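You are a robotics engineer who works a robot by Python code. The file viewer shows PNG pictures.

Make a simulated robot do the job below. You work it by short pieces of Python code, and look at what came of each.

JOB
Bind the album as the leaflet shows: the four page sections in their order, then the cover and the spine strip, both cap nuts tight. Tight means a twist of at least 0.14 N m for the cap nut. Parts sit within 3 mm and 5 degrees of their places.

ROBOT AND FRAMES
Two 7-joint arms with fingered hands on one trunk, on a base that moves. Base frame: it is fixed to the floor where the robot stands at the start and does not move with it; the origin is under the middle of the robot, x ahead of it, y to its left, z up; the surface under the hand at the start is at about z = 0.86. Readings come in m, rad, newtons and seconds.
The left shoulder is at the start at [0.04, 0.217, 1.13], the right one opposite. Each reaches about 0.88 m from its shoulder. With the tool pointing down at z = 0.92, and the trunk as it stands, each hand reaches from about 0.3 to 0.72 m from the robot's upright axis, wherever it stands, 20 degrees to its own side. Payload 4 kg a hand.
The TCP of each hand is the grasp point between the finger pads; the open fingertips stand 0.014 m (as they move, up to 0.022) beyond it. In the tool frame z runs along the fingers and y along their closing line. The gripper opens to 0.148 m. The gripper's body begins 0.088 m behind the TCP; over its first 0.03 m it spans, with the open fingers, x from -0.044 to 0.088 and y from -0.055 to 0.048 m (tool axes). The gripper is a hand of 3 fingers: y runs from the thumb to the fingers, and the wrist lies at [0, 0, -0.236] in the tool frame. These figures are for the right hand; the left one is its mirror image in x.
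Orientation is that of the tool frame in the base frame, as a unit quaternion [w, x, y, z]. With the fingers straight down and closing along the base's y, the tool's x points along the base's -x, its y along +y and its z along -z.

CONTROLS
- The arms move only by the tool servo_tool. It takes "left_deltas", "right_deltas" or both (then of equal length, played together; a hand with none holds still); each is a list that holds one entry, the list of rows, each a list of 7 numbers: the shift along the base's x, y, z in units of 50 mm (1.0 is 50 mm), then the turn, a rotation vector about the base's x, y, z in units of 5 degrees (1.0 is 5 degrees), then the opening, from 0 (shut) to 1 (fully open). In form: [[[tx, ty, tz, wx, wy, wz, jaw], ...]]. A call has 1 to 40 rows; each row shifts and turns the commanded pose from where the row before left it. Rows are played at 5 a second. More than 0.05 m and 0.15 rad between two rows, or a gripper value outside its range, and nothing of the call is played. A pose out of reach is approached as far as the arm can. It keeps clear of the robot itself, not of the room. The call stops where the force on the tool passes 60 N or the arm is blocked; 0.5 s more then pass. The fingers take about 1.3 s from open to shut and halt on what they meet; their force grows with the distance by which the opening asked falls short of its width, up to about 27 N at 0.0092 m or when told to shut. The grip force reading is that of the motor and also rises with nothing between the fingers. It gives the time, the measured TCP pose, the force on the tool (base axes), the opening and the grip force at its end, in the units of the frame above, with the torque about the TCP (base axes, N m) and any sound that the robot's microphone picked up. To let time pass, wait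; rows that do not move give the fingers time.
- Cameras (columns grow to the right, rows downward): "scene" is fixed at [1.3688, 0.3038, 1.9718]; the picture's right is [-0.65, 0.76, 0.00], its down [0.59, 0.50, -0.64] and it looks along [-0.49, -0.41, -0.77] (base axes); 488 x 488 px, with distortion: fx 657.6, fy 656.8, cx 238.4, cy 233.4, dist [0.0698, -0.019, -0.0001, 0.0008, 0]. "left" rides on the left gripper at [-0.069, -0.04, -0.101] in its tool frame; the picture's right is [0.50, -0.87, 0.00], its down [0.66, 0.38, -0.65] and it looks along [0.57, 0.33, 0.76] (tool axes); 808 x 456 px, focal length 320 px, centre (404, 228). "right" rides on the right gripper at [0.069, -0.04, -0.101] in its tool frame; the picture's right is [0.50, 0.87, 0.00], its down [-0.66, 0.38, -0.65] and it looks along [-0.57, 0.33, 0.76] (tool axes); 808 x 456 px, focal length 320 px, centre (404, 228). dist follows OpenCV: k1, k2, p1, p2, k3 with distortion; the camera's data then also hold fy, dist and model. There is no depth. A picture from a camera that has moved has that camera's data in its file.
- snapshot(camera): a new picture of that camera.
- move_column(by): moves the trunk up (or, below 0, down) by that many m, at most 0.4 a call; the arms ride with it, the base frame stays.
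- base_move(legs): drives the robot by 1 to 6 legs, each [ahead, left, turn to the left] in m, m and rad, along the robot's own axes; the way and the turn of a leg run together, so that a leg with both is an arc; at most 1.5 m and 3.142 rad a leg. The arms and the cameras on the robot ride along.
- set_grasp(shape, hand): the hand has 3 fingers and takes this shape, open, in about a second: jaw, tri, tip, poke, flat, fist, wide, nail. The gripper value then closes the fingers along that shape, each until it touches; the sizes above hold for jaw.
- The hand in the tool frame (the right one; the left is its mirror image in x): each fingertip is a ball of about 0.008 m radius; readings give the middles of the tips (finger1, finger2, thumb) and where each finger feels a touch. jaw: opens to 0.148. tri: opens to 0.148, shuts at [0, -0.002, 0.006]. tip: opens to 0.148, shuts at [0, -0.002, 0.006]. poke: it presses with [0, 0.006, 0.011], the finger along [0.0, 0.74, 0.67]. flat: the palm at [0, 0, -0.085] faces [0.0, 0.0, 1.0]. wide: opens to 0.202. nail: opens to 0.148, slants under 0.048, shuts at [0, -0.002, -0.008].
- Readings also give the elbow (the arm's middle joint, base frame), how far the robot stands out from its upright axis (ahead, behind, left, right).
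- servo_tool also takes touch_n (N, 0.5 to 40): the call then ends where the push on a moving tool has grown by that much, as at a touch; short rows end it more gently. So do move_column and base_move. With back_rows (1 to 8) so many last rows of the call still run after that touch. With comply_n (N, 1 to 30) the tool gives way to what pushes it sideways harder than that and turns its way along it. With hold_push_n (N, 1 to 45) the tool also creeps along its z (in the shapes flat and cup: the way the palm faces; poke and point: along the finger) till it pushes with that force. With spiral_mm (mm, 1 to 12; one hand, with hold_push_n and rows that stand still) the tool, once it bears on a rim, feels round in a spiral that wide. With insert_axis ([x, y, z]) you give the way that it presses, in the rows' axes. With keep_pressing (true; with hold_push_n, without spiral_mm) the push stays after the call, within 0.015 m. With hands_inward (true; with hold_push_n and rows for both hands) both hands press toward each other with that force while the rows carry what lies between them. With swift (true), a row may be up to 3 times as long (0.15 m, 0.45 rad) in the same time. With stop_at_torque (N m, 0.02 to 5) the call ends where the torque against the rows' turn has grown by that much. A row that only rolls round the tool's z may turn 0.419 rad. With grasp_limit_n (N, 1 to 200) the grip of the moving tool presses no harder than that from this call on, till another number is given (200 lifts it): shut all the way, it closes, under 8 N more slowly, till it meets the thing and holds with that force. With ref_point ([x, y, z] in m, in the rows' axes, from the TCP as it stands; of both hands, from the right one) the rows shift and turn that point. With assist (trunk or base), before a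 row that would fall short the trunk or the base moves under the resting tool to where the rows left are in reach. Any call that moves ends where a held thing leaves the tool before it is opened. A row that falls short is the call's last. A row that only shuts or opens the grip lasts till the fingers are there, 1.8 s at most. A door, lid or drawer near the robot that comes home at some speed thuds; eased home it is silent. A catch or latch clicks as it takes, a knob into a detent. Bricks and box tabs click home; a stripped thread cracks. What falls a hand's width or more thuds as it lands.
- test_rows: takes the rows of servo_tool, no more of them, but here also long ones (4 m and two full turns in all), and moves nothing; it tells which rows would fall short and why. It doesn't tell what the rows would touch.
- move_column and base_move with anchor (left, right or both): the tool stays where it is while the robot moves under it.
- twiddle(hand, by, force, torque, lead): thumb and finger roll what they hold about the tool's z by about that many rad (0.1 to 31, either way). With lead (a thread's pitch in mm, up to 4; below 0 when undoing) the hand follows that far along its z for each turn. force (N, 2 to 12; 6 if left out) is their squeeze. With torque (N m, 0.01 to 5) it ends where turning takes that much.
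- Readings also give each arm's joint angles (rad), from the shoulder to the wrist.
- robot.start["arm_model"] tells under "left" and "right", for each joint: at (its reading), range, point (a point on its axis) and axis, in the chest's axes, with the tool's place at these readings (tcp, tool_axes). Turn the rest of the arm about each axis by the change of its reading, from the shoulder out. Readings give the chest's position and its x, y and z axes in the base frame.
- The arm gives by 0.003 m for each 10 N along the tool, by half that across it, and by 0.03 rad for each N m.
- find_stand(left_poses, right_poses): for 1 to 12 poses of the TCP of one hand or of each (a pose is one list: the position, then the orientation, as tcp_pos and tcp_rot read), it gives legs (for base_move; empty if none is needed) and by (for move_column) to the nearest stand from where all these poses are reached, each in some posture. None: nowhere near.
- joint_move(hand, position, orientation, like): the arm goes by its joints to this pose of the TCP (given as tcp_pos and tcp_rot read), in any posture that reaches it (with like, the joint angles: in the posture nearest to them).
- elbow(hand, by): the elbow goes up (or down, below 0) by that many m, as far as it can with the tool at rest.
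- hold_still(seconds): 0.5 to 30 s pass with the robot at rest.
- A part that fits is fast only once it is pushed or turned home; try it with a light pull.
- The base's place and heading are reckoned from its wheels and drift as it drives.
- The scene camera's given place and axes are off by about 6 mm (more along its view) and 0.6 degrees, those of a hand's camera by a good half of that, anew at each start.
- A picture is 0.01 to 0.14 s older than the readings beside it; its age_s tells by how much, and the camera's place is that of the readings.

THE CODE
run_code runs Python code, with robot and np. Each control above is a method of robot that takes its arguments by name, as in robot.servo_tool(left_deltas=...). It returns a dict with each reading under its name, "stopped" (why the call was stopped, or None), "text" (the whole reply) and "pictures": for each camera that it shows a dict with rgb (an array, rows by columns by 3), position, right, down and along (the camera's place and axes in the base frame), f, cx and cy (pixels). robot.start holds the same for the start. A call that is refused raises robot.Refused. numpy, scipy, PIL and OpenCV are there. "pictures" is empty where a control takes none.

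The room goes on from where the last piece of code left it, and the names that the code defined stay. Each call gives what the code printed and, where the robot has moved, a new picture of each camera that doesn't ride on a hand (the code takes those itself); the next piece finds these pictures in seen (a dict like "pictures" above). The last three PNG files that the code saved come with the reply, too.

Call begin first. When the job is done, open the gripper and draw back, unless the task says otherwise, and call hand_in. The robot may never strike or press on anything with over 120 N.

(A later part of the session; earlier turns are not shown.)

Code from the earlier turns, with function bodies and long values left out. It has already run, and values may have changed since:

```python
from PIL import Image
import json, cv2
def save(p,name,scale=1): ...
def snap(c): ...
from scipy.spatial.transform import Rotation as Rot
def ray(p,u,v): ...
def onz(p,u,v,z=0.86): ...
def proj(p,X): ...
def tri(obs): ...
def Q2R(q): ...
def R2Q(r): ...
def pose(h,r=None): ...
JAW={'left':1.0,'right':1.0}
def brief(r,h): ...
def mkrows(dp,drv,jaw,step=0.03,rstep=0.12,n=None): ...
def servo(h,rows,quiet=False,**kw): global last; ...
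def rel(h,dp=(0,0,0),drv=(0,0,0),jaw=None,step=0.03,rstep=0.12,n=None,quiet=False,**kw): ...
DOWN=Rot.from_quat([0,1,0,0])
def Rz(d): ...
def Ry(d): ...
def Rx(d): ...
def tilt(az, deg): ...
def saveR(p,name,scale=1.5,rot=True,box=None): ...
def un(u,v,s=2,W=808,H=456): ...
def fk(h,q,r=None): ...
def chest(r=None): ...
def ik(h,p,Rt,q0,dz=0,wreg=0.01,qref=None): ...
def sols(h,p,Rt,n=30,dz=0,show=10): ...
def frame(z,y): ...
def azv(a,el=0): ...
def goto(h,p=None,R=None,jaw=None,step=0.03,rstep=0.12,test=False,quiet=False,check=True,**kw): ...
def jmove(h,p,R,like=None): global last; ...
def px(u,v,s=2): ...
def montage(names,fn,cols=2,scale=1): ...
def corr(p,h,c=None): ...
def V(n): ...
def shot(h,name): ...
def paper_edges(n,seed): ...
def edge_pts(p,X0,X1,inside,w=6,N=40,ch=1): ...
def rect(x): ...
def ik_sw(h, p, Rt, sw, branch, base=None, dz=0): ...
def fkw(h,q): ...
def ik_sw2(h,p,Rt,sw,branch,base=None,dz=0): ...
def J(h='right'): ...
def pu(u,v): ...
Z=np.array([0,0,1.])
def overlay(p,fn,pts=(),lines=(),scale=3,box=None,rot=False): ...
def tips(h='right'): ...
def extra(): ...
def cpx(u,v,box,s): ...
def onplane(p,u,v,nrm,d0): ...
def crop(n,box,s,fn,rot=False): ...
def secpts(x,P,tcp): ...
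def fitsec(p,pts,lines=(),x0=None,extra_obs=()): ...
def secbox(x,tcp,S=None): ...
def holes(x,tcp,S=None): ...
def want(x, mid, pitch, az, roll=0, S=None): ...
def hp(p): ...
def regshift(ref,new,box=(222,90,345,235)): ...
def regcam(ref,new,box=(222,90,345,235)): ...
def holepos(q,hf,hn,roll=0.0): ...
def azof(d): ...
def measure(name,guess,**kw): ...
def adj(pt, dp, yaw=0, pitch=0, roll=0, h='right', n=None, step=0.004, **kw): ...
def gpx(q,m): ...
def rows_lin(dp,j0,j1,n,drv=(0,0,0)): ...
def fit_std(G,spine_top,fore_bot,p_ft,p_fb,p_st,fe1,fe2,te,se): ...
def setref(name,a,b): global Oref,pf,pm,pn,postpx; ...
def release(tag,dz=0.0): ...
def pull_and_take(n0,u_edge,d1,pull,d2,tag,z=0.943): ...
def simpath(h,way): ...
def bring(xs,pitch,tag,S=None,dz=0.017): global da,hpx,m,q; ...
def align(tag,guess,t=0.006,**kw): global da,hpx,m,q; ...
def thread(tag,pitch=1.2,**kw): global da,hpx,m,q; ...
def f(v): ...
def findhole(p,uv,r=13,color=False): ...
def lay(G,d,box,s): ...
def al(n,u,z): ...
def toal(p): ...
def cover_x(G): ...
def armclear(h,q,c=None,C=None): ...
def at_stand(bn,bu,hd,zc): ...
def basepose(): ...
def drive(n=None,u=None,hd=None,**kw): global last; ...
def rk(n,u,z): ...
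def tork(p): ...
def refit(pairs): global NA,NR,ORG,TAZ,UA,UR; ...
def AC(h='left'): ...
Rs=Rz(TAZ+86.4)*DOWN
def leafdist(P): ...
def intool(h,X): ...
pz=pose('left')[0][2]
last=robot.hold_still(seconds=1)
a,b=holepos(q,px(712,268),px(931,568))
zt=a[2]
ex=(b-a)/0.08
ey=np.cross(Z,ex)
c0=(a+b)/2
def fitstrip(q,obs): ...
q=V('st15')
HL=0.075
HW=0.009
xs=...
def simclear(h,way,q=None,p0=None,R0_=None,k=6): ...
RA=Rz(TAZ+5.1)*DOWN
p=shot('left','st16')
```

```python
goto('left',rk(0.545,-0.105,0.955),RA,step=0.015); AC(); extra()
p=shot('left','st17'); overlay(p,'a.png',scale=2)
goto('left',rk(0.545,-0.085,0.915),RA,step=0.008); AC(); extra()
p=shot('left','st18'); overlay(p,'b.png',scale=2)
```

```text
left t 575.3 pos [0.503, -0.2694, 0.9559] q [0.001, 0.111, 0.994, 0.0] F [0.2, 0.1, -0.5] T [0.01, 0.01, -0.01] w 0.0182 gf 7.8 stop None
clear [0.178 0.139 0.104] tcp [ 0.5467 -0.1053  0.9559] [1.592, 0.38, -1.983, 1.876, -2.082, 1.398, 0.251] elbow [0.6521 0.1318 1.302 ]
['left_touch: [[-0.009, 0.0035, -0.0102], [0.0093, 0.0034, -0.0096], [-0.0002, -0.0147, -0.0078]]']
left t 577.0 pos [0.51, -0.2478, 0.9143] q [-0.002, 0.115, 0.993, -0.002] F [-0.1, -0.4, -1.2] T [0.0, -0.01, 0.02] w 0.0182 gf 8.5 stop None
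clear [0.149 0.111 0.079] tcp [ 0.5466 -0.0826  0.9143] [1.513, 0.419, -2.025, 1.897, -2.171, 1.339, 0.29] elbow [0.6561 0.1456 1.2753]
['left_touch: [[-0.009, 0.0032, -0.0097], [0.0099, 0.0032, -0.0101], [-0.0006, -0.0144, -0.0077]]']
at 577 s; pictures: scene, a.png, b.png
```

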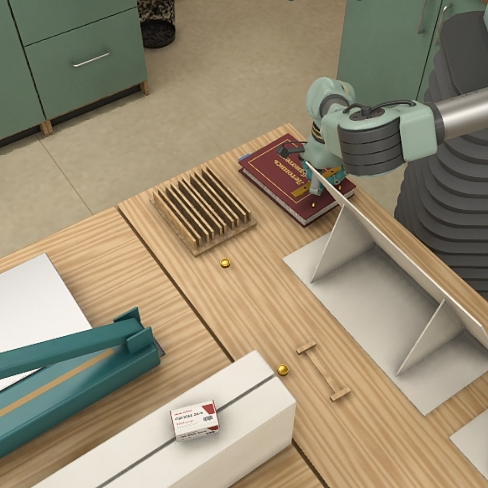

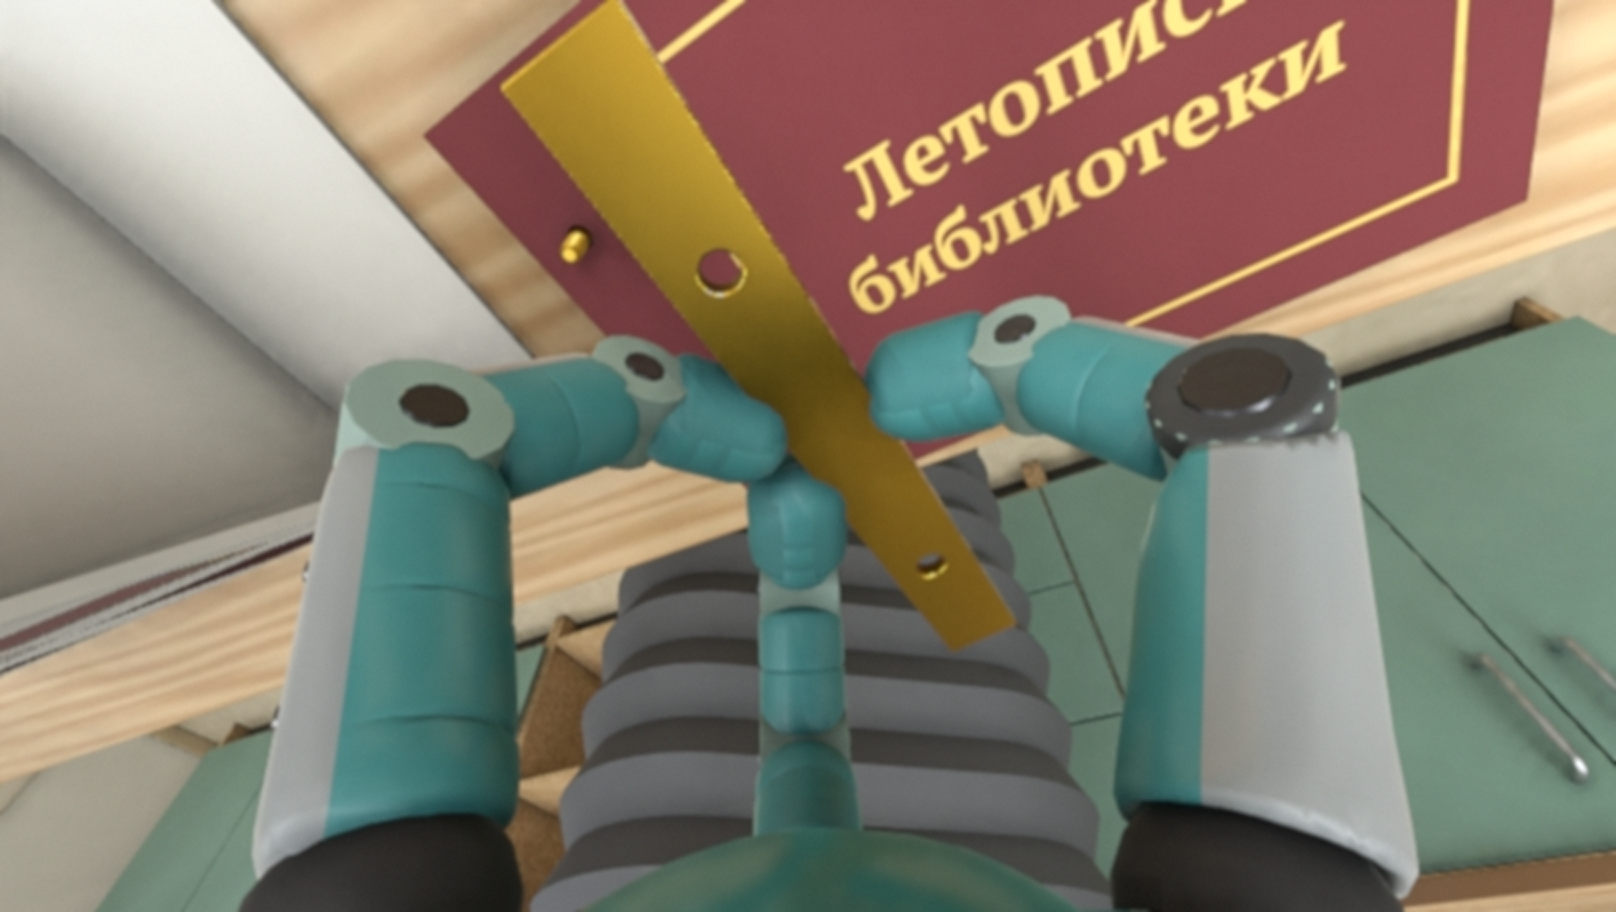

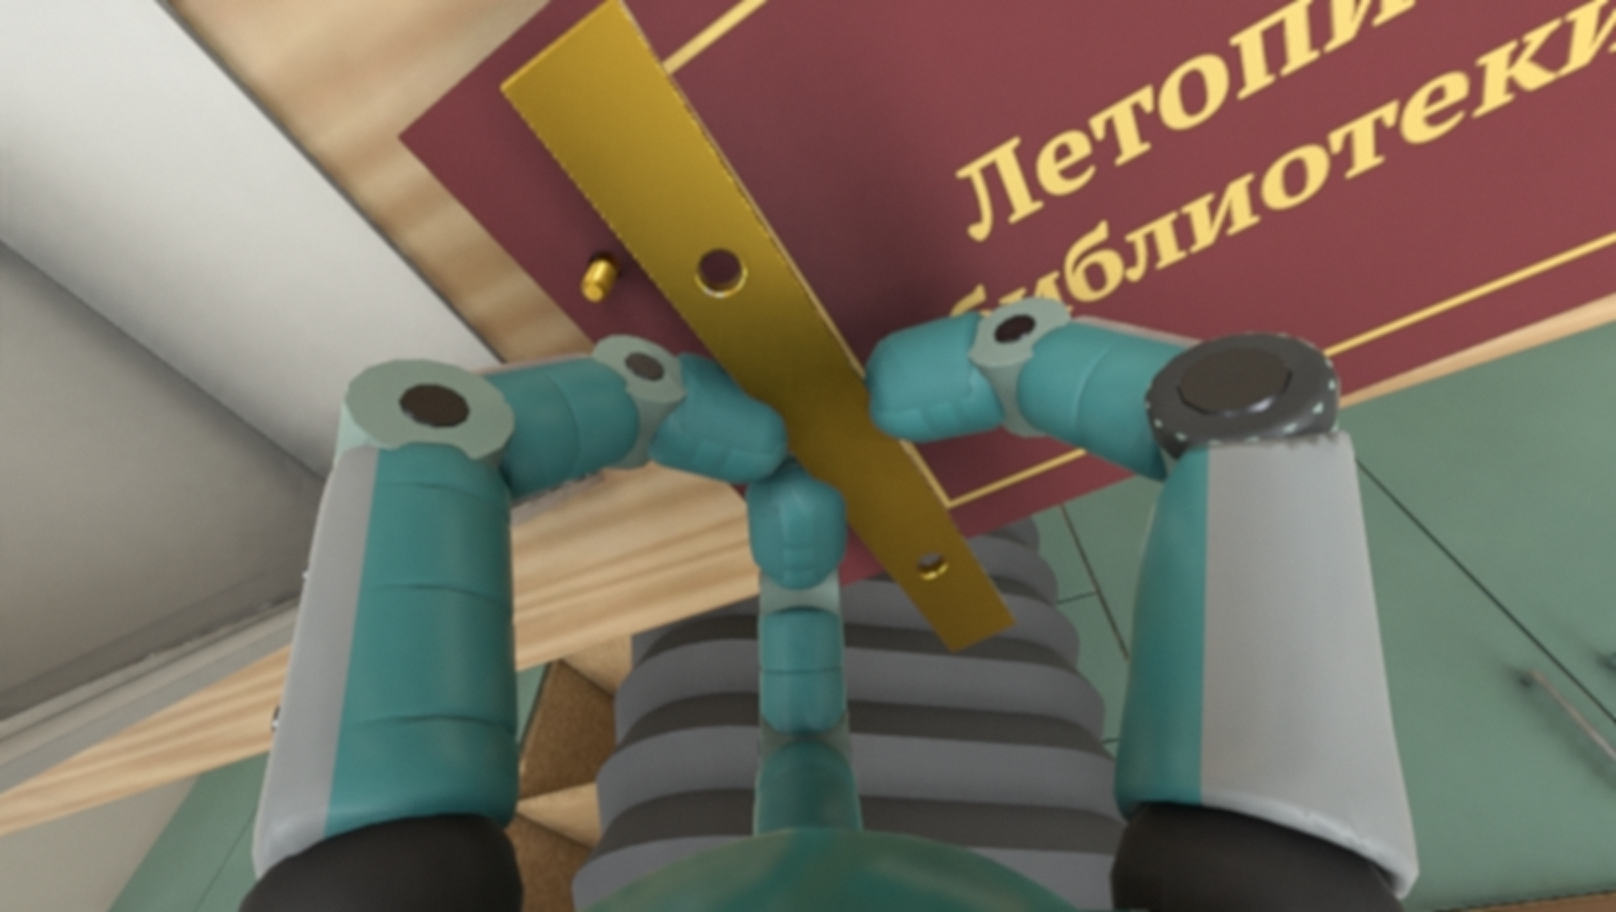

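```python
pf=tri([(V('st17'),*px(570,254)),(V('st18'),*px(594,292))]); print(pf)
for nm,uv,uvb in (('st17',(570,254),(579,238)),('st18',(594,292),(604,266))):
    print(tork(onz(V(nm),*px(*uv),0.903)),tork(onz(V(nm),*px(*uvb),0.892)))
goto('left',rk(0.545,-0.09,0.935),RA,step=0.008,quiet=True)
goto('left',rk(0.487,-0.095,0.935),RA,step=0.012); AC()
p=shot('left','st19'); overlay(p,'b.png',scale=2)
overlay(p,'a.png',scale=6,box=(160,0,400,200))
```

```text
(array([ 0.5564, -0.238 ,  0.9139]), [0.0001, 0.0001])
[ 0.5853 -0.0531  0.903 ] [ 0.5852 -0.0522  0.892 ]
[ 0.5845 -0.0533  0.903 ] [ 0.5849 -0.0529  0.892 ]
left t 579.4 pos [0.4494, -0.2423, 0.9335] q [-0.002, 0.11, 0.994, 0.001] F [0.3, 0.4, -0.5] T [0.0, 0.0, 0.01] w 0.0182 gf 8.0 stop None
clear [0.155 0.141 0.112] tcp [ 0.4873 -0.0961  0.9335] [1.524, 0.323, -1.988, 2.005, -2.215, 1.419, 0.466] elbow [0.6447 0.1113 1.2778]
at 579 s; pictures: scene, b.png, a.png
```

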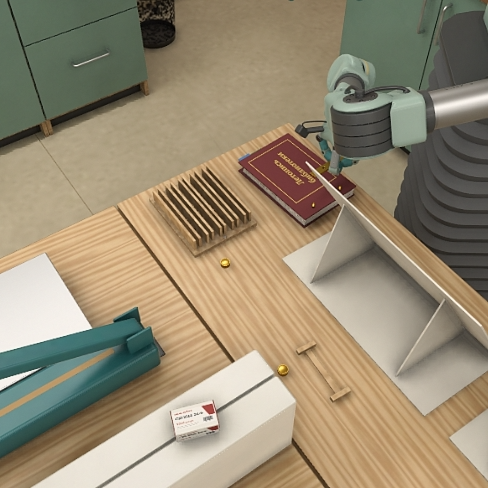

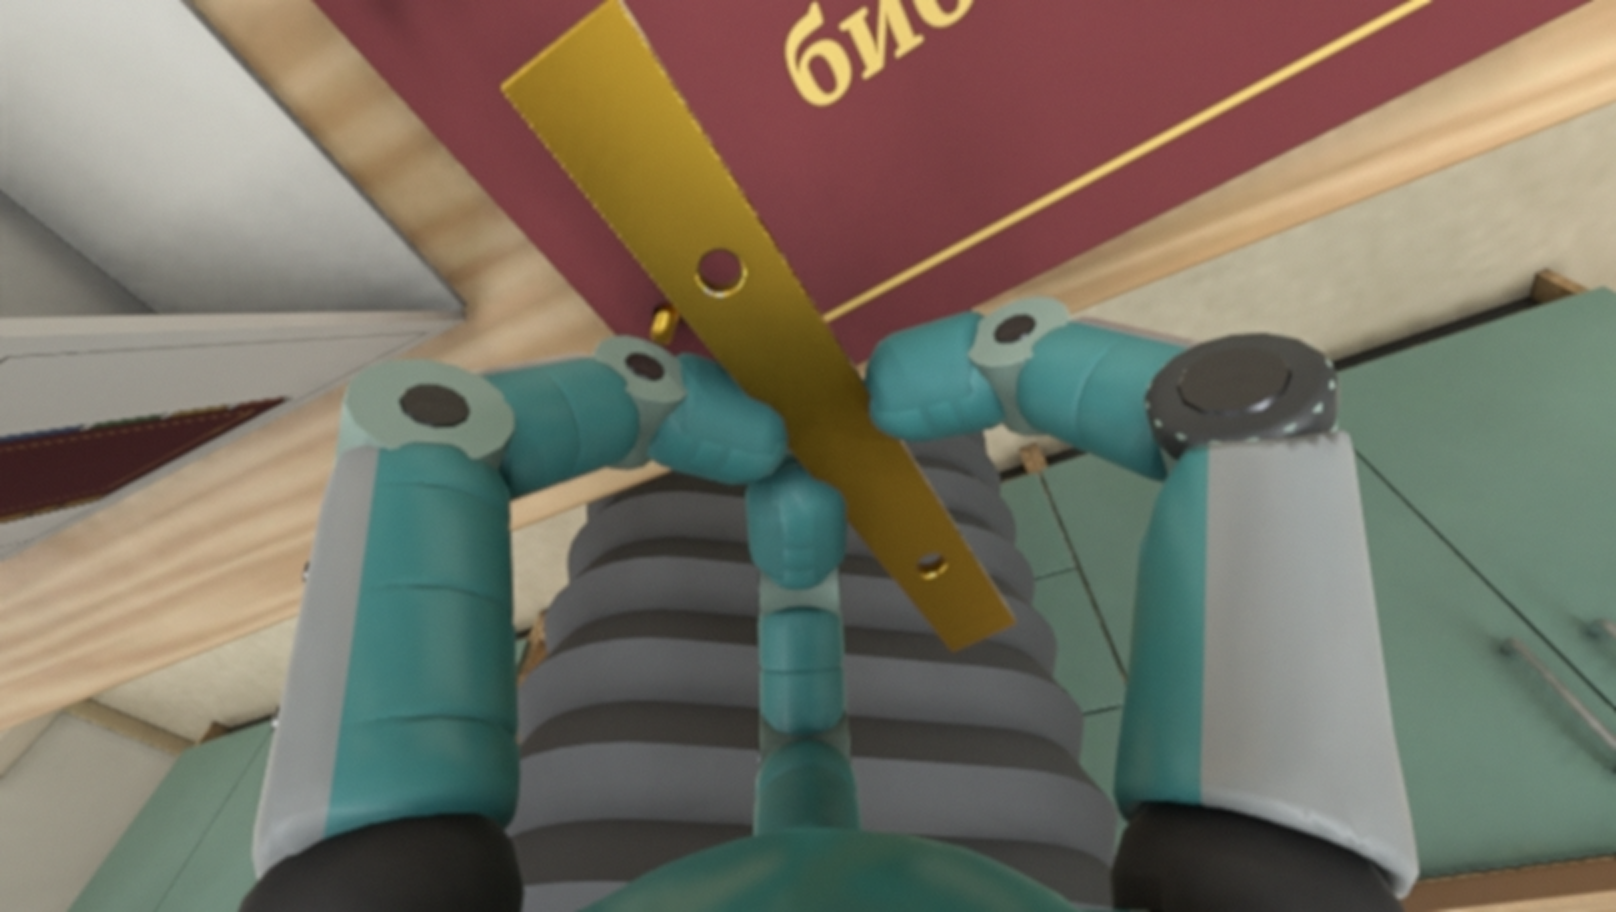

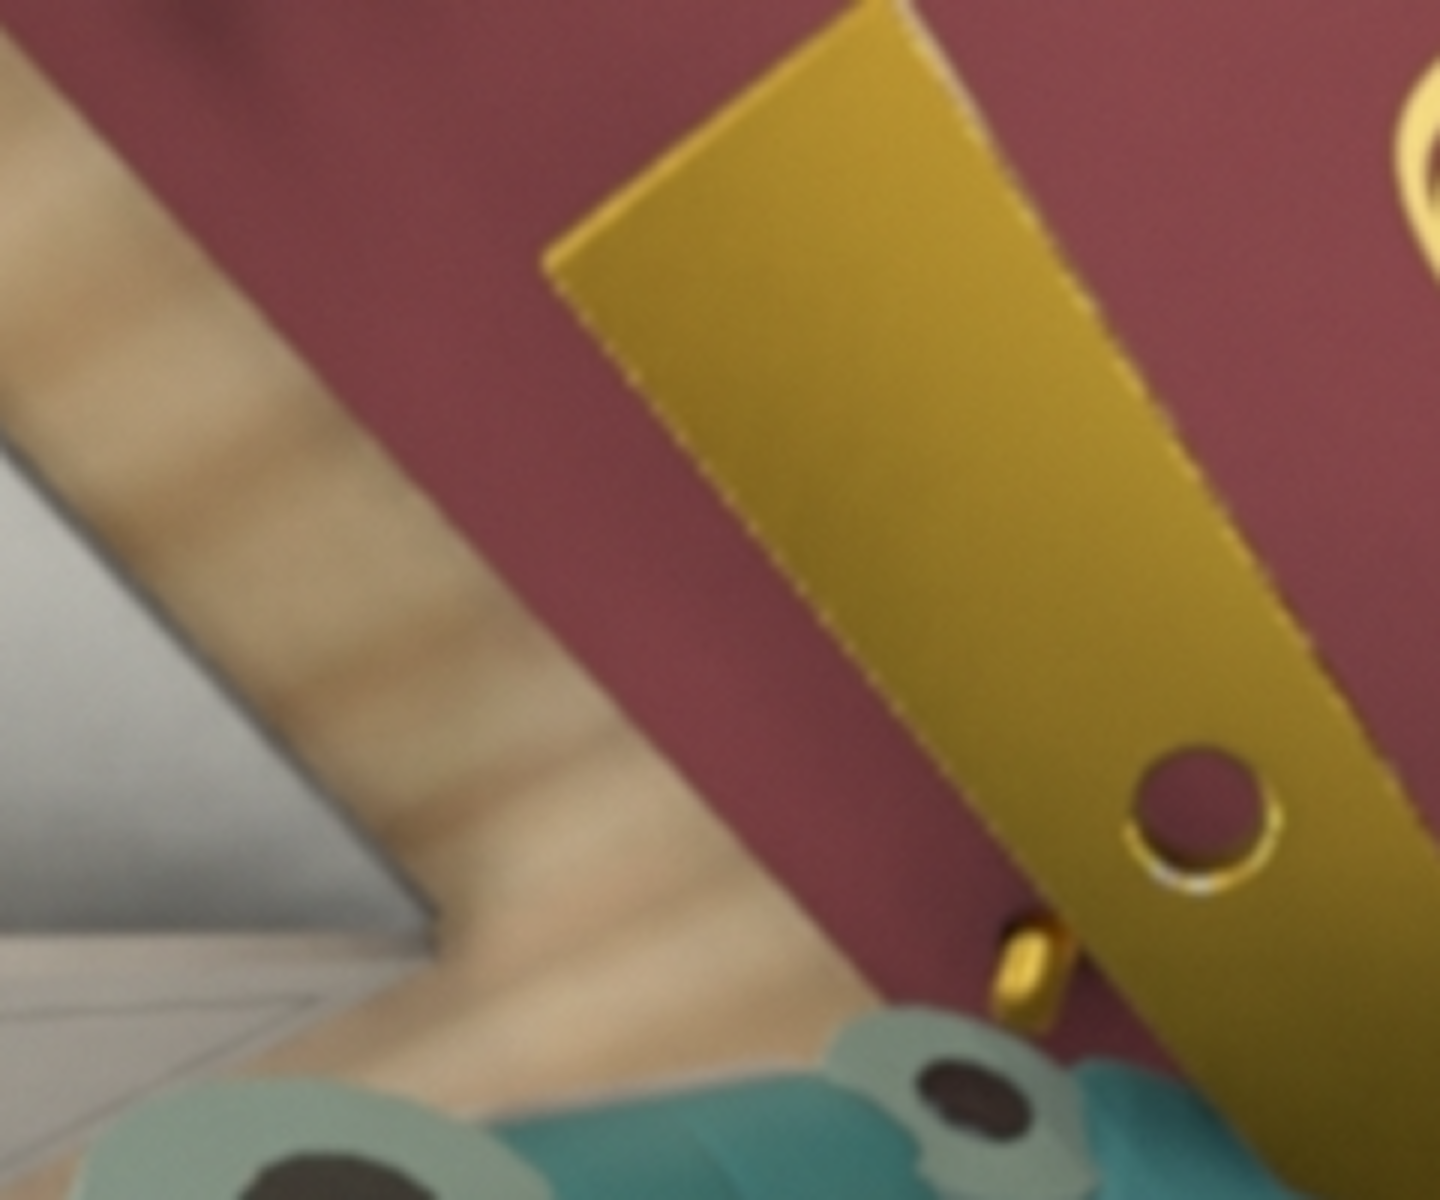

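```python
q=V('st19'); c6=lambda u,v:cpx(u,v,(160,0,400,200),6)
pn_t=onz(q,*c6(1022,1012),0.903); pn_b=onz(q,*c6(1038,945),0.892); print(tork(pn_t),tork(pn_b))
e1=onz(q,*c6(0,28),0.892); e2=onz(q,*c6(885,1005),0.892); d=(e1-e2)/np.linalg.norm(e1-e2); print('edge az',azof(d)-TAZ,'post from edge',np.cross(d,pn_t-e1)[2],np.cross(d,pn_b-e1)[2])
print('leaf',tork(onz(q,*c6(440,955),0.861)))
q=V('st18'); pf_t=onz(q,*px(594,292),0.903)
e1=onz(q,*px(398,135),0.892); e2=onz(q,*px(593,346),0.892); e3=onz(q,*px(735,489),0.892); d=(e1-e3)/np.linalg.norm(e1-e3); print('edge az',azof(d)-TAZ,'post from edge',np.cross(d,pf_t-e1)[2],tork(e1))
print('posts az',azof(pf_t-pn_t)-TAZ,np.linalg.norm(pf_t-pn_t))
for nm in ('st18','st19'):
    q=V(nm); xs=fitstrip(q,[((-0.04,0,0),px(720,273)),((0.04,0,0),px(931,565)),((-HL,HW,0),px(502,89)),((HL,HW,0),px(955,652)),((HL,-HW,0),px(1015,626))])
    print(np.round(xs[:3],4),np.degrees(xs[3:]))
HL=0.0733
xs=fitstrip(q,[((-0.04,0,0),px(720,273)),((0.04,0,0),px(931,565)),((-HL,0.0086,0),px(502,89)),((HL,0.0086,0),px(955,652)),((HL,-0.0086,0),px(1015,626))]); print(np.round(xs[:3],4),np.degrees(xs[3:]))
```

```text
[ 0.5053 -0.0617  0.903 ] [ 0.5053 -0.0611  0.892 ]
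edge az 5.469486653901349 post from edge -0.015142348473369715 -0.014591272542761676
leaf [0.518  0.0074 0.861 ]
edge az 5.5367949709583755 post from edge -0.014343933192947363 [ 0.6204 -0.0354  0.892 ]
posts az 6.048289977593761 0.07963779317236193
res [ 0.3  0.5 -0.7 -1.  -0.1 -0.1 -1.   0.8  1.4 -0.2]
[ 0.0027 -0.0036 -0.0082] [-6.8592  0.7647 -0.3193]
res [ 0.3  0.5 -0.7 -1.  -0.1 -0.1 -1.   0.8  1.4 -0.2]
[ 0.0006 -0.0024 -0.008 ] [-6.685   0.5579 -0.1195]
res [-0.2 -0.2  0.4  0.5  0.1  0.1 -1.   0.1  0.6 -0.5]
[-0.0008 -0.0034 -0.0109] [-6.8836 -0.4123  0.1634]
at 579 s; pictures: none, as the robot has not moved
```

```python
def tocam(q,X): d=np.array(X)-q['position']; return np.array([d@q['right'],d@q['down'],d@q['along']])
def fromcam(q,c): return np.array(q['position'])+c[0]*np.array(q['right'])+c[1]*np.array(q['down'])+c[2]*np.array(q['along'])
tp,Rr=q['tcpL']; Wd=lambda P: tp+Rr.apply(xs[:3]+Rot.from_rotvec(xs[3:]).apply(P))
cA,cB=tocam(q,Wd([-0.04,0,0])),tocam(q,Wd([0.04,0,0])); print(cA,cB,tork(fromcam(q,cA)),tork(fromcam(q,cB)))
PF,PN=pf_t,pn_t; PD=azv(TAZ+5.7); PU=azv(TAZ+95.7); PC=(PF+PN)/2
RS2=Rot.from_rotvec(np.radians(-5)*PD)*Rz(TAZ+5.7)*DOWN
print('thumb dir',RS2.apply([0,-1,0]))
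hc=np.array([xs[0],xs[1],xs[2]])
tgt=lambda dz,du=0: PC+np.array([0,0,dz])+PU*du-RS2.apply(hc)
goto('left',tgt(0.03,-0.03),RS2,step=0.012); AC()
goto('left',tgt(0.014,-0.014),RS2,step=0.006); AC(); extra()
q=shot('left','st20'); A_,B_=fromcam(q,cA),fromcam(q,cB); print(tork(A_),tork(B_),azof(A_-B_)-TAZ)
overlay(q,'b.png',pts=[PF,PN,A_,B_],scale=2)
```

```text
[-0.0132 -0.0274  0.0953] [0.0272 0.0242 0.1412] [ 0.5283 -0.0958  0.9445] [ 0.4487 -0.103   0.9443]
thumb dir [-0.2125 -0.9733  0.0872]
left t 581.1 pos [0.5114, -0.2484, 0.9212] q [-0.004, 0.11, 0.993, -0.047] F [0.0, 0.0, -1.2] T [-0.01, 0.0, -0.02] w 0.0179 gf 8.0 stop None
clear [0.147 0.112 0.078] tcp [ 0.5481 -0.0827  0.9212] [1.504, 0.48, -2.005, 1.974, -2.262, 1.299, 0.363] elbow [0.6591 0.1692 1.272 ]
left t 582.3 pos [0.5125, -0.2332, 0.9065] q [-0.003, 0.105, 0.994, -0.039] F [-0.2, -0.5, -0.6] T [-0.04, 0.01, -0.03] w 0.0179 gf 7.8 stop None
clear [0.138 0.104 0.064] tcp [ 0.5445 -0.0679  0.9065] [1.477, 0.494, -2.025, 1.99, -2.299, 1.295, 0.389] elbow [0.6595 0.1754 1.2606]
['left_touch: [[-0.0085, 0.0032, -0.01], [0.0086, 0.0033, -0.0099], [0.0003, -0.0148, -0.008]]']
[ 0.5833 -0.0694  0.9162] [ 0.5038 -0.0776  0.9156] 5.828863892006403
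at 582 s; pictures: scene, b.png
```

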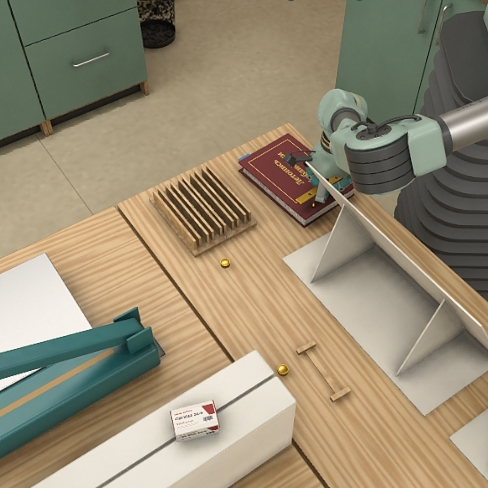

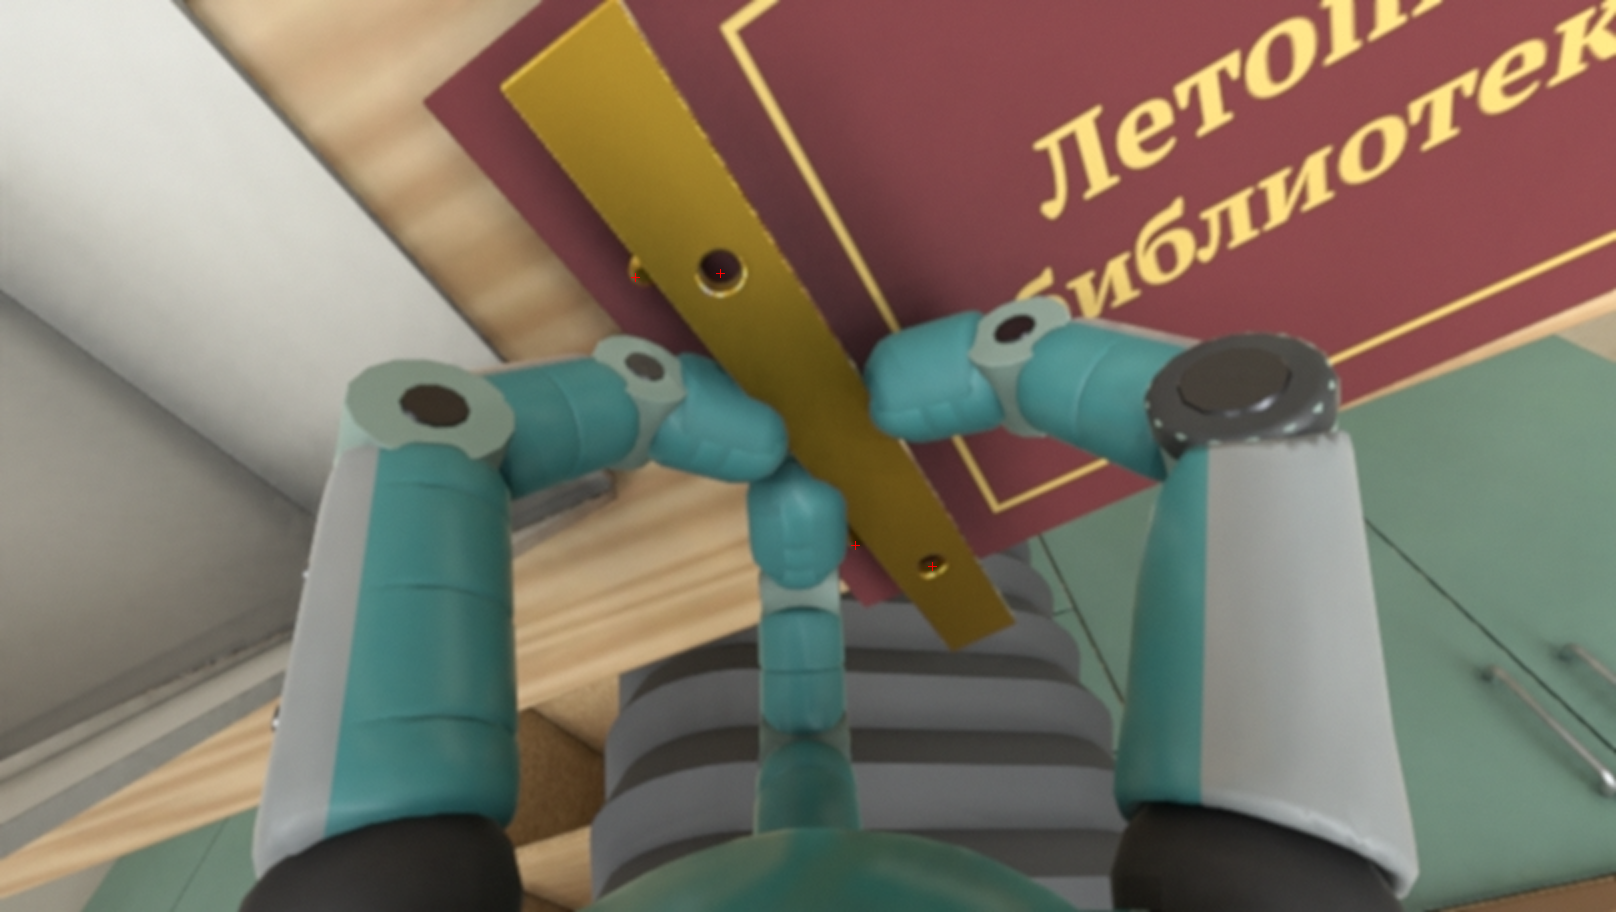

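```python
d=PC+np.array([0,0,0.0075])-(A_+B_)/2; print(d)
rel('left',(d[0],d[1],0),step=0.003,touch_n=4); rel('left',(0,0,d[2]),step=0.002,touch_n=4); rel('left',n=2); extra(); AC()
q=shot('left','st21'); A_,B_=fromcam(q,cA),fromcam(q,cB); print(tork(A_),tork(B_),azof(A_-B_)-TAZ,tork(PF),tork(PN))
overlay(q,'b.png',pts=[PF,PN],scale=2)
def holes2(q,fn,pts=()):
    overlay(q,'/tmp/h1.png',pts=pts,scale=10,box=(325,100,395,170)); overlay(q,'/tmp/h2.png',pts=pts,scale=10,box=(430,248,500,318))
    Image.fromarray(np.hstack([np.array(Image.open('/tmp/h1.png')),np.array(Image.open('/tmp/h2.png'))])).save(fn)
holes2(q,'a.png',[PF,PN])
```

```text
[ 0.0062  0.0148 -0.0054]
left t 584.0 pos [0.5168, -0.2191, 0.908] q [-0.003, 0.106, 0.994, -0.039] F [0.2, 0.3, -0.8] T [0.02, 0.02, -0.01] w 0.0179 gf 8.2 stop None
left t 585.1 pos [0.5185, -0.2187, 0.9011] q [-0.003, 0.106, 0.994, -0.039] F [-0.6, 0.7, -1.5] T [0.0, -0.01, 0.0] w 0.0179 gf 7.7 stop None
left t 585.5 pos [0.5186, -0.2186, 0.901] q [-0.003, 0.106, 0.994, -0.039] F [-0.4, -0.3, -0.9] T [0.0, 0.04, -0.01] w 0.0179 gf 8.1 stop None
['left_mean force: [0.01, 0.08, -0.54]', 'left_touch: [[-0.0089, 0.0025, -0.0102], [0.0095, 0.0035, -0.0102], [-0.0002, -0.0152, -0.0076]]', 'right_mean force: [0.02, -0.58, 0.05]']
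clear [0.134 0.1   0.048] tcp [ 0.5458 -0.0521  0.901 ] [1.466, 0.531, -2.039, 2.021, -2.328, 1.288, 0.396] elbow [0.6602 0.1909 1.2587]
[ 0.5853 -0.0529  0.9113] [ 0.5057 -0.0609  0.9105] 5.764255774084056 [ 0.5845 -0.0533  0.903 ] [ 0.5053 -0.0617  0.903 ]
at 586 s; pictures: scene, h1.png, h2.png, a.png
```

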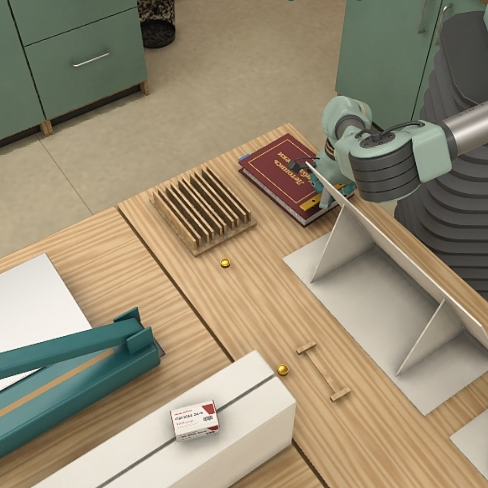

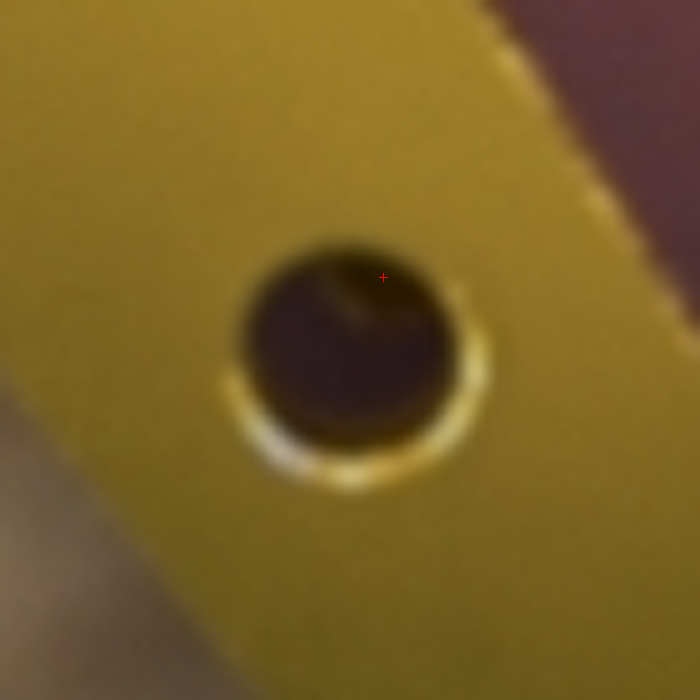

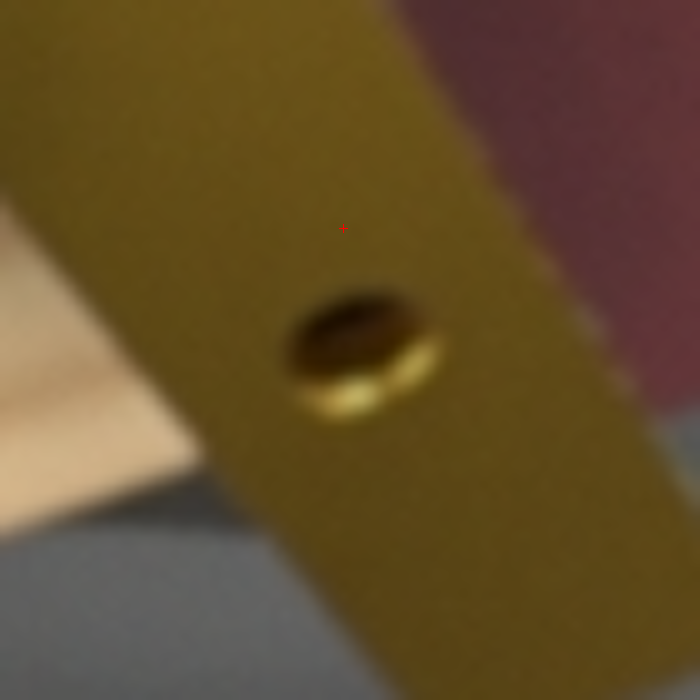

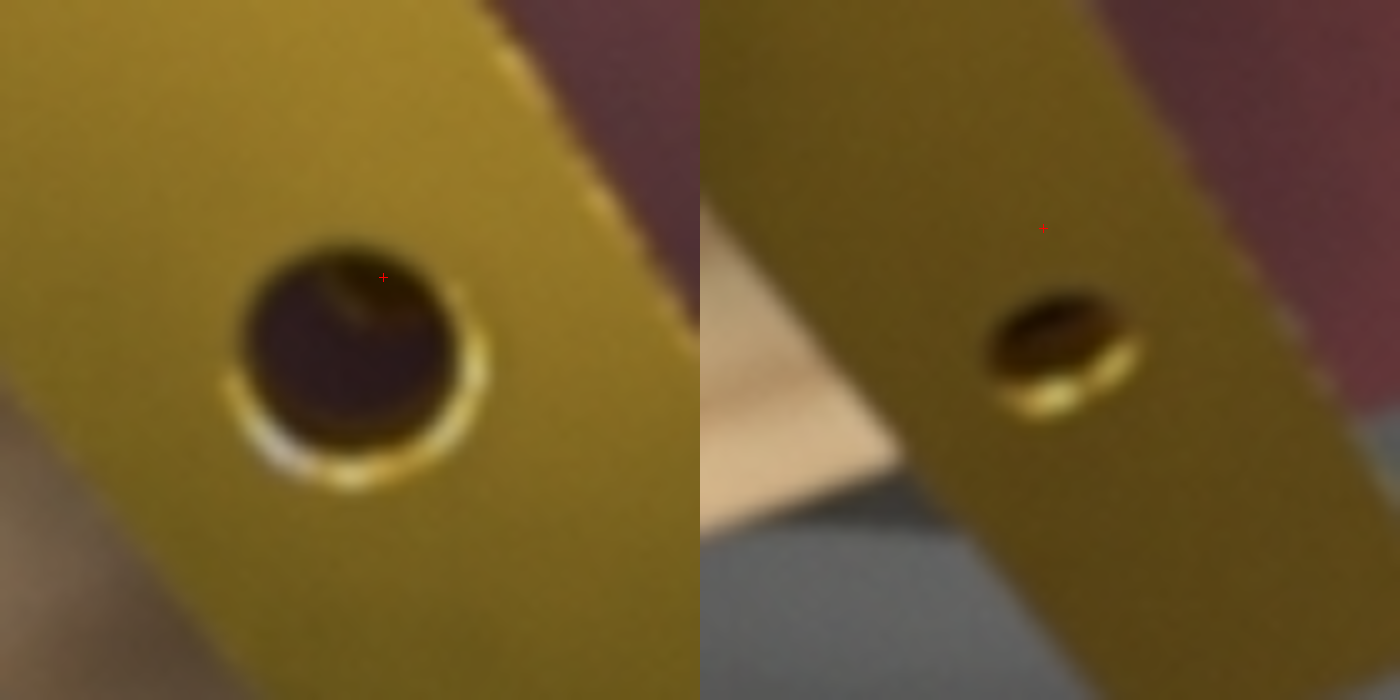

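```python
def holes2(q,fn,pts=(),gain=1.8):
    ims=[]
    for box in ((325,100,395,170),(430,248,500,318)):
        x0,y0,x1,y1=box; im=q['rgb'][y0:y1,x0:x1].astype(float)/255
        im=(np.clip(im,0,1)**(1/gain)*255).astype(np.uint8); im=cv2.resize(im,None,fx=10,fy=10,interpolation=cv2.INTER_CUBIC).copy()
        for X in pts: cv2.drawMarker(im,tuple(np.round(((proj(q,X)[0]-[x0,y0])+0.5)*10-0.5).astype(int).tolist()),(255,0,0),cv2.MARKER_CROSS,11,1)
        ims.append(im)
    Image.fromarray(np.hstack(ims)).save(fn)
rel('left',-PU*0.001-PD*0.0003+np.array([0,0,-0.004]),step=0.001,touch_n=2.5); rel('left',n=3); extra()
q=shot('left','st22'); A_,B_=fromcam(q,cA),fromcam(q,cB); print(tork(A_),tork(B_),azof(A_-B_)-TAZ,tork(PF),tork(PN))
overlay(q,'b.png',pts=[PF,PN],scale=2); holes2(q,'a.png',[PF,PN])
```

```text
left t 587.0 pos [0.5172, -0.2209, 0.8958] q [-0.003, 0.106, 0.994, -0.039] F [-0.4, 0.0, -2.1] T [-0.02, 0.01, -0.02] w 0.0179 gf 8.2 stop None
left t 587.6 pos [0.5171, -0.221, 0.8958] q [-0.003, 0.106, 0.994, -0.039] F [0.6, -0.4, -0.8] T [0.01, 0.03, -0.02] w 0.0179 gf 8.4 stop None
['left_mean force: [-0.04, 0.09, -0.97]', 'left_touch: [[-0.0097, 0.0028, -0.0109], [0.0092, 0.0029, -0.0103], [-0.0003, -0.0153, -0.0086]]', 'right_mean force: [-0.15, -0.36, -0.02]']
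[ 0.5853 -0.0554  0.9076] [ 0.5057 -0.0633  0.9068] 5.674354727481125 [ 0.5845 -0.0533  0.903 ] [ 0.5053 -0.0617  0.903 ]
at 588 s; pictures: scene, b.png, a.png
```

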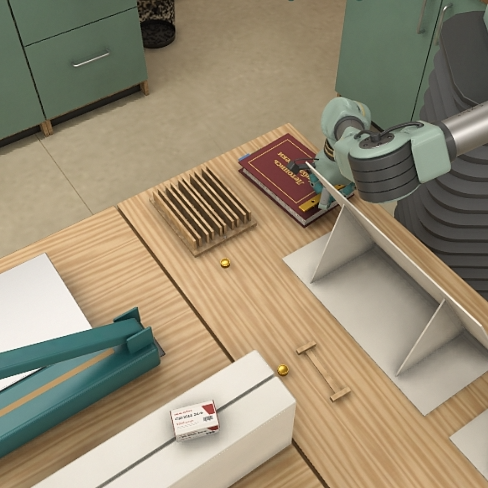

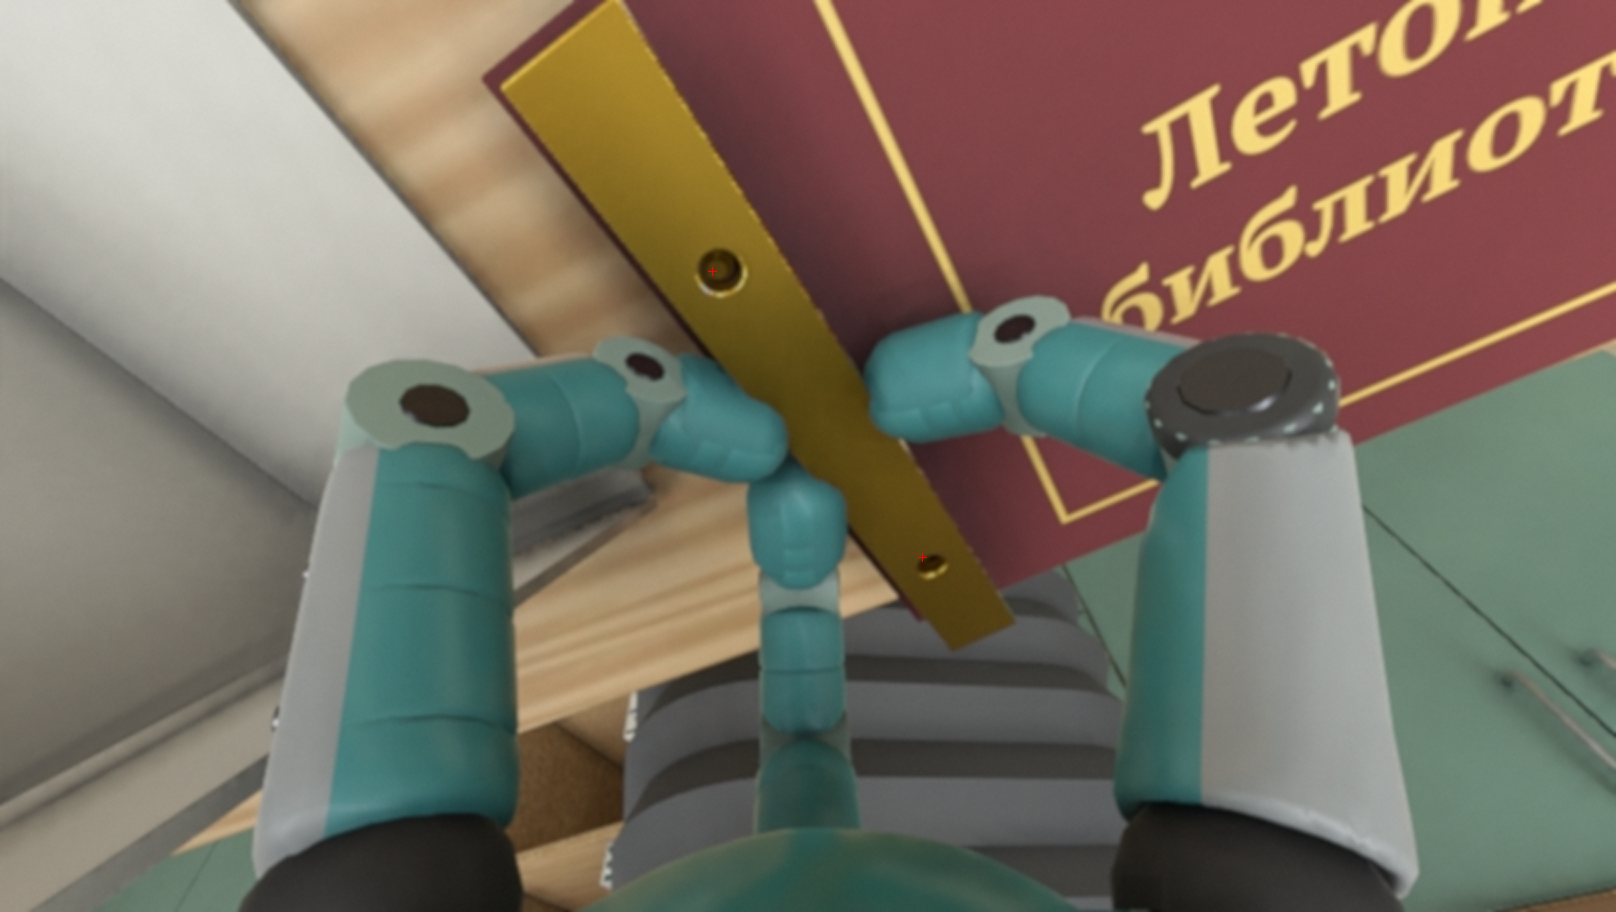

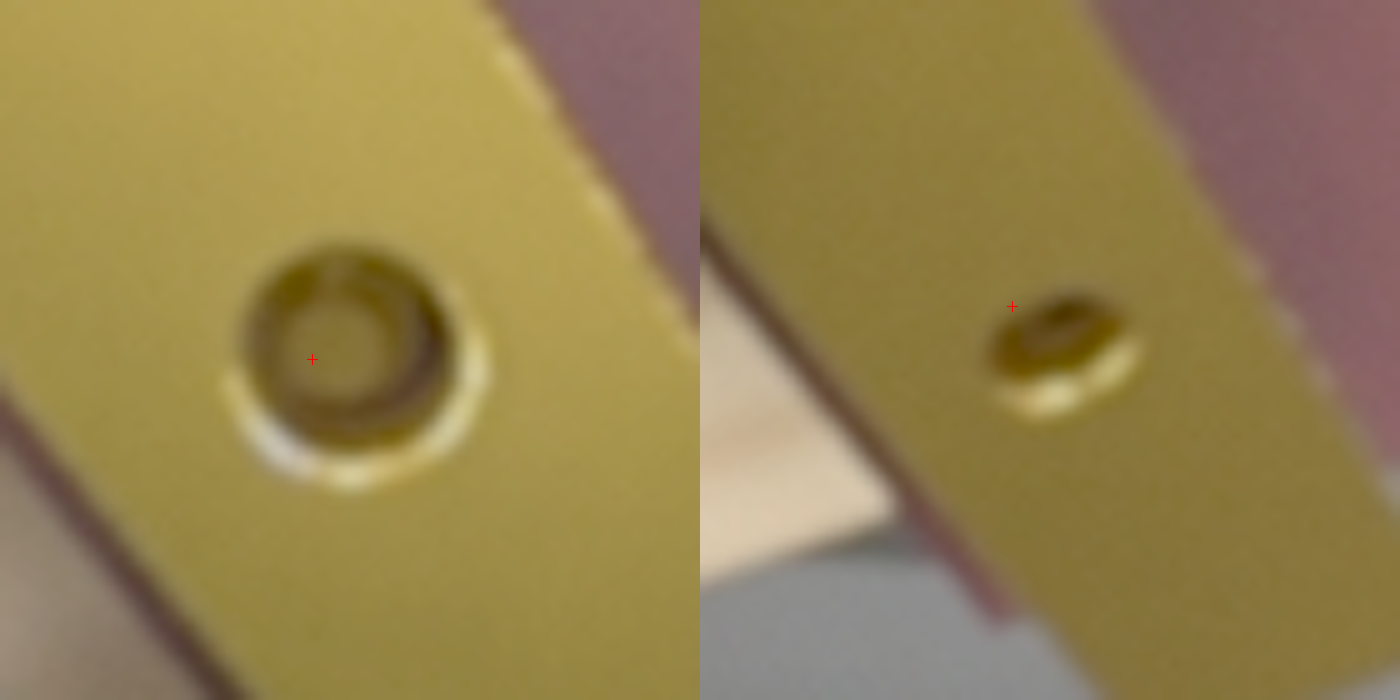

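```python
rel('left',PU*0.0009-PD*0.0003+np.array([0,0,-0.001]),n=2); rel('left',n=2); extra()
q=shot('left','st23'); holes2(q,'c.png',[PF,PN])
rel('left',np.array([0,0,-0.006]),step=0.0007,touch_n=2.5); extra(); rel('left',n=3); extra()
q=shot('left','st24'); A_,B_=fromcam(q,cA),fromcam(q,cB); print(tork(A_),tork(B_),azof(A_-B_)-TAZ,tork(PF),tork(PN))
overlay(q,'b.png',pts=[PF,PN],scale=2); holes2(q,'a.png',[PF,PN])
```

```text
left t 588.4 pos [0.5162, -0.2196, 0.8938] q [-0.003, 0.106, 0.994, -0.039] F [0.0, 0.5, 0.5] T [0.0, 0.02, 0.02] w 0.0179 gf 7.9 stop None
left t 588.8 pos [0.5162, -0.2197, 0.8937] q [-0.003, 0.106, 0.994, -0.039] F [-0.3, 0.4, -1.9] T [-0.02, 0.0, 0.02] w 0.0179 gf 8.3 stop None
['left_mean force: [-0.14, 0.17, -0.97]', 'left_touch: [[-0.0088, 0.0026, -0.0097], [0.0086, 0.0028, -0.0092], [-0.0003, -0.0149, -0.0074]]', 'right_mean force: [0.22, 0.27, 0.41]']
left t 591.4 pos [0.5175, -0.2196, 0.8911] q [-0.003, 0.106, 0.994, -0.039] F [-0.3, -0.6, 1.2] T [0.01, 0.03, 0.0] w 0.0181 gf 7.7 stop stopped in row 9 (left hand): the force on the tool changed by as much as was asked; the commanded pose now lies on the row's line, as far along as the tool got
['left_touch: [[-0.009, 0.0029, -0.0108], [0.0083, 0.0036, -0.0093], [-0.0007, -0.0148, -0.0075]]', "stopped in row 9 (left hand): the force on the tool changed by as much as was asked; the commanded pose now lies on the row's line, as far along as the tool got"]
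left t 592.1 pos [0.5176, -0.2196, 0.8911] q [-0.003, 0.106, 0.994, -0.039] F [-0.8, 0.6, 1.0] T [-0.03, 0.01, 0.04] w 0.0181 gf 7.7 stop None
['left_mean force: [-0.56, -0.01, 0.75]', 'left_touch: [[-0.0093, 0.0038, -0.01], [0.0083, 0.0035, -0.0101], [0.0002, -0.0145, -0.0061]]', 'right_mean force: [0.17, -0.14, -0.1]']
[ 0.5835 -0.0539  0.9023] [ 0.5039 -0.0619  0.9017] 5.706486393280274 [ 0.5845 -0.0533  0.903 ] [ 0.5053 -0.0617  0.903 ]
at 592 s; pictures: scene, c.png, b.png, a.png
```

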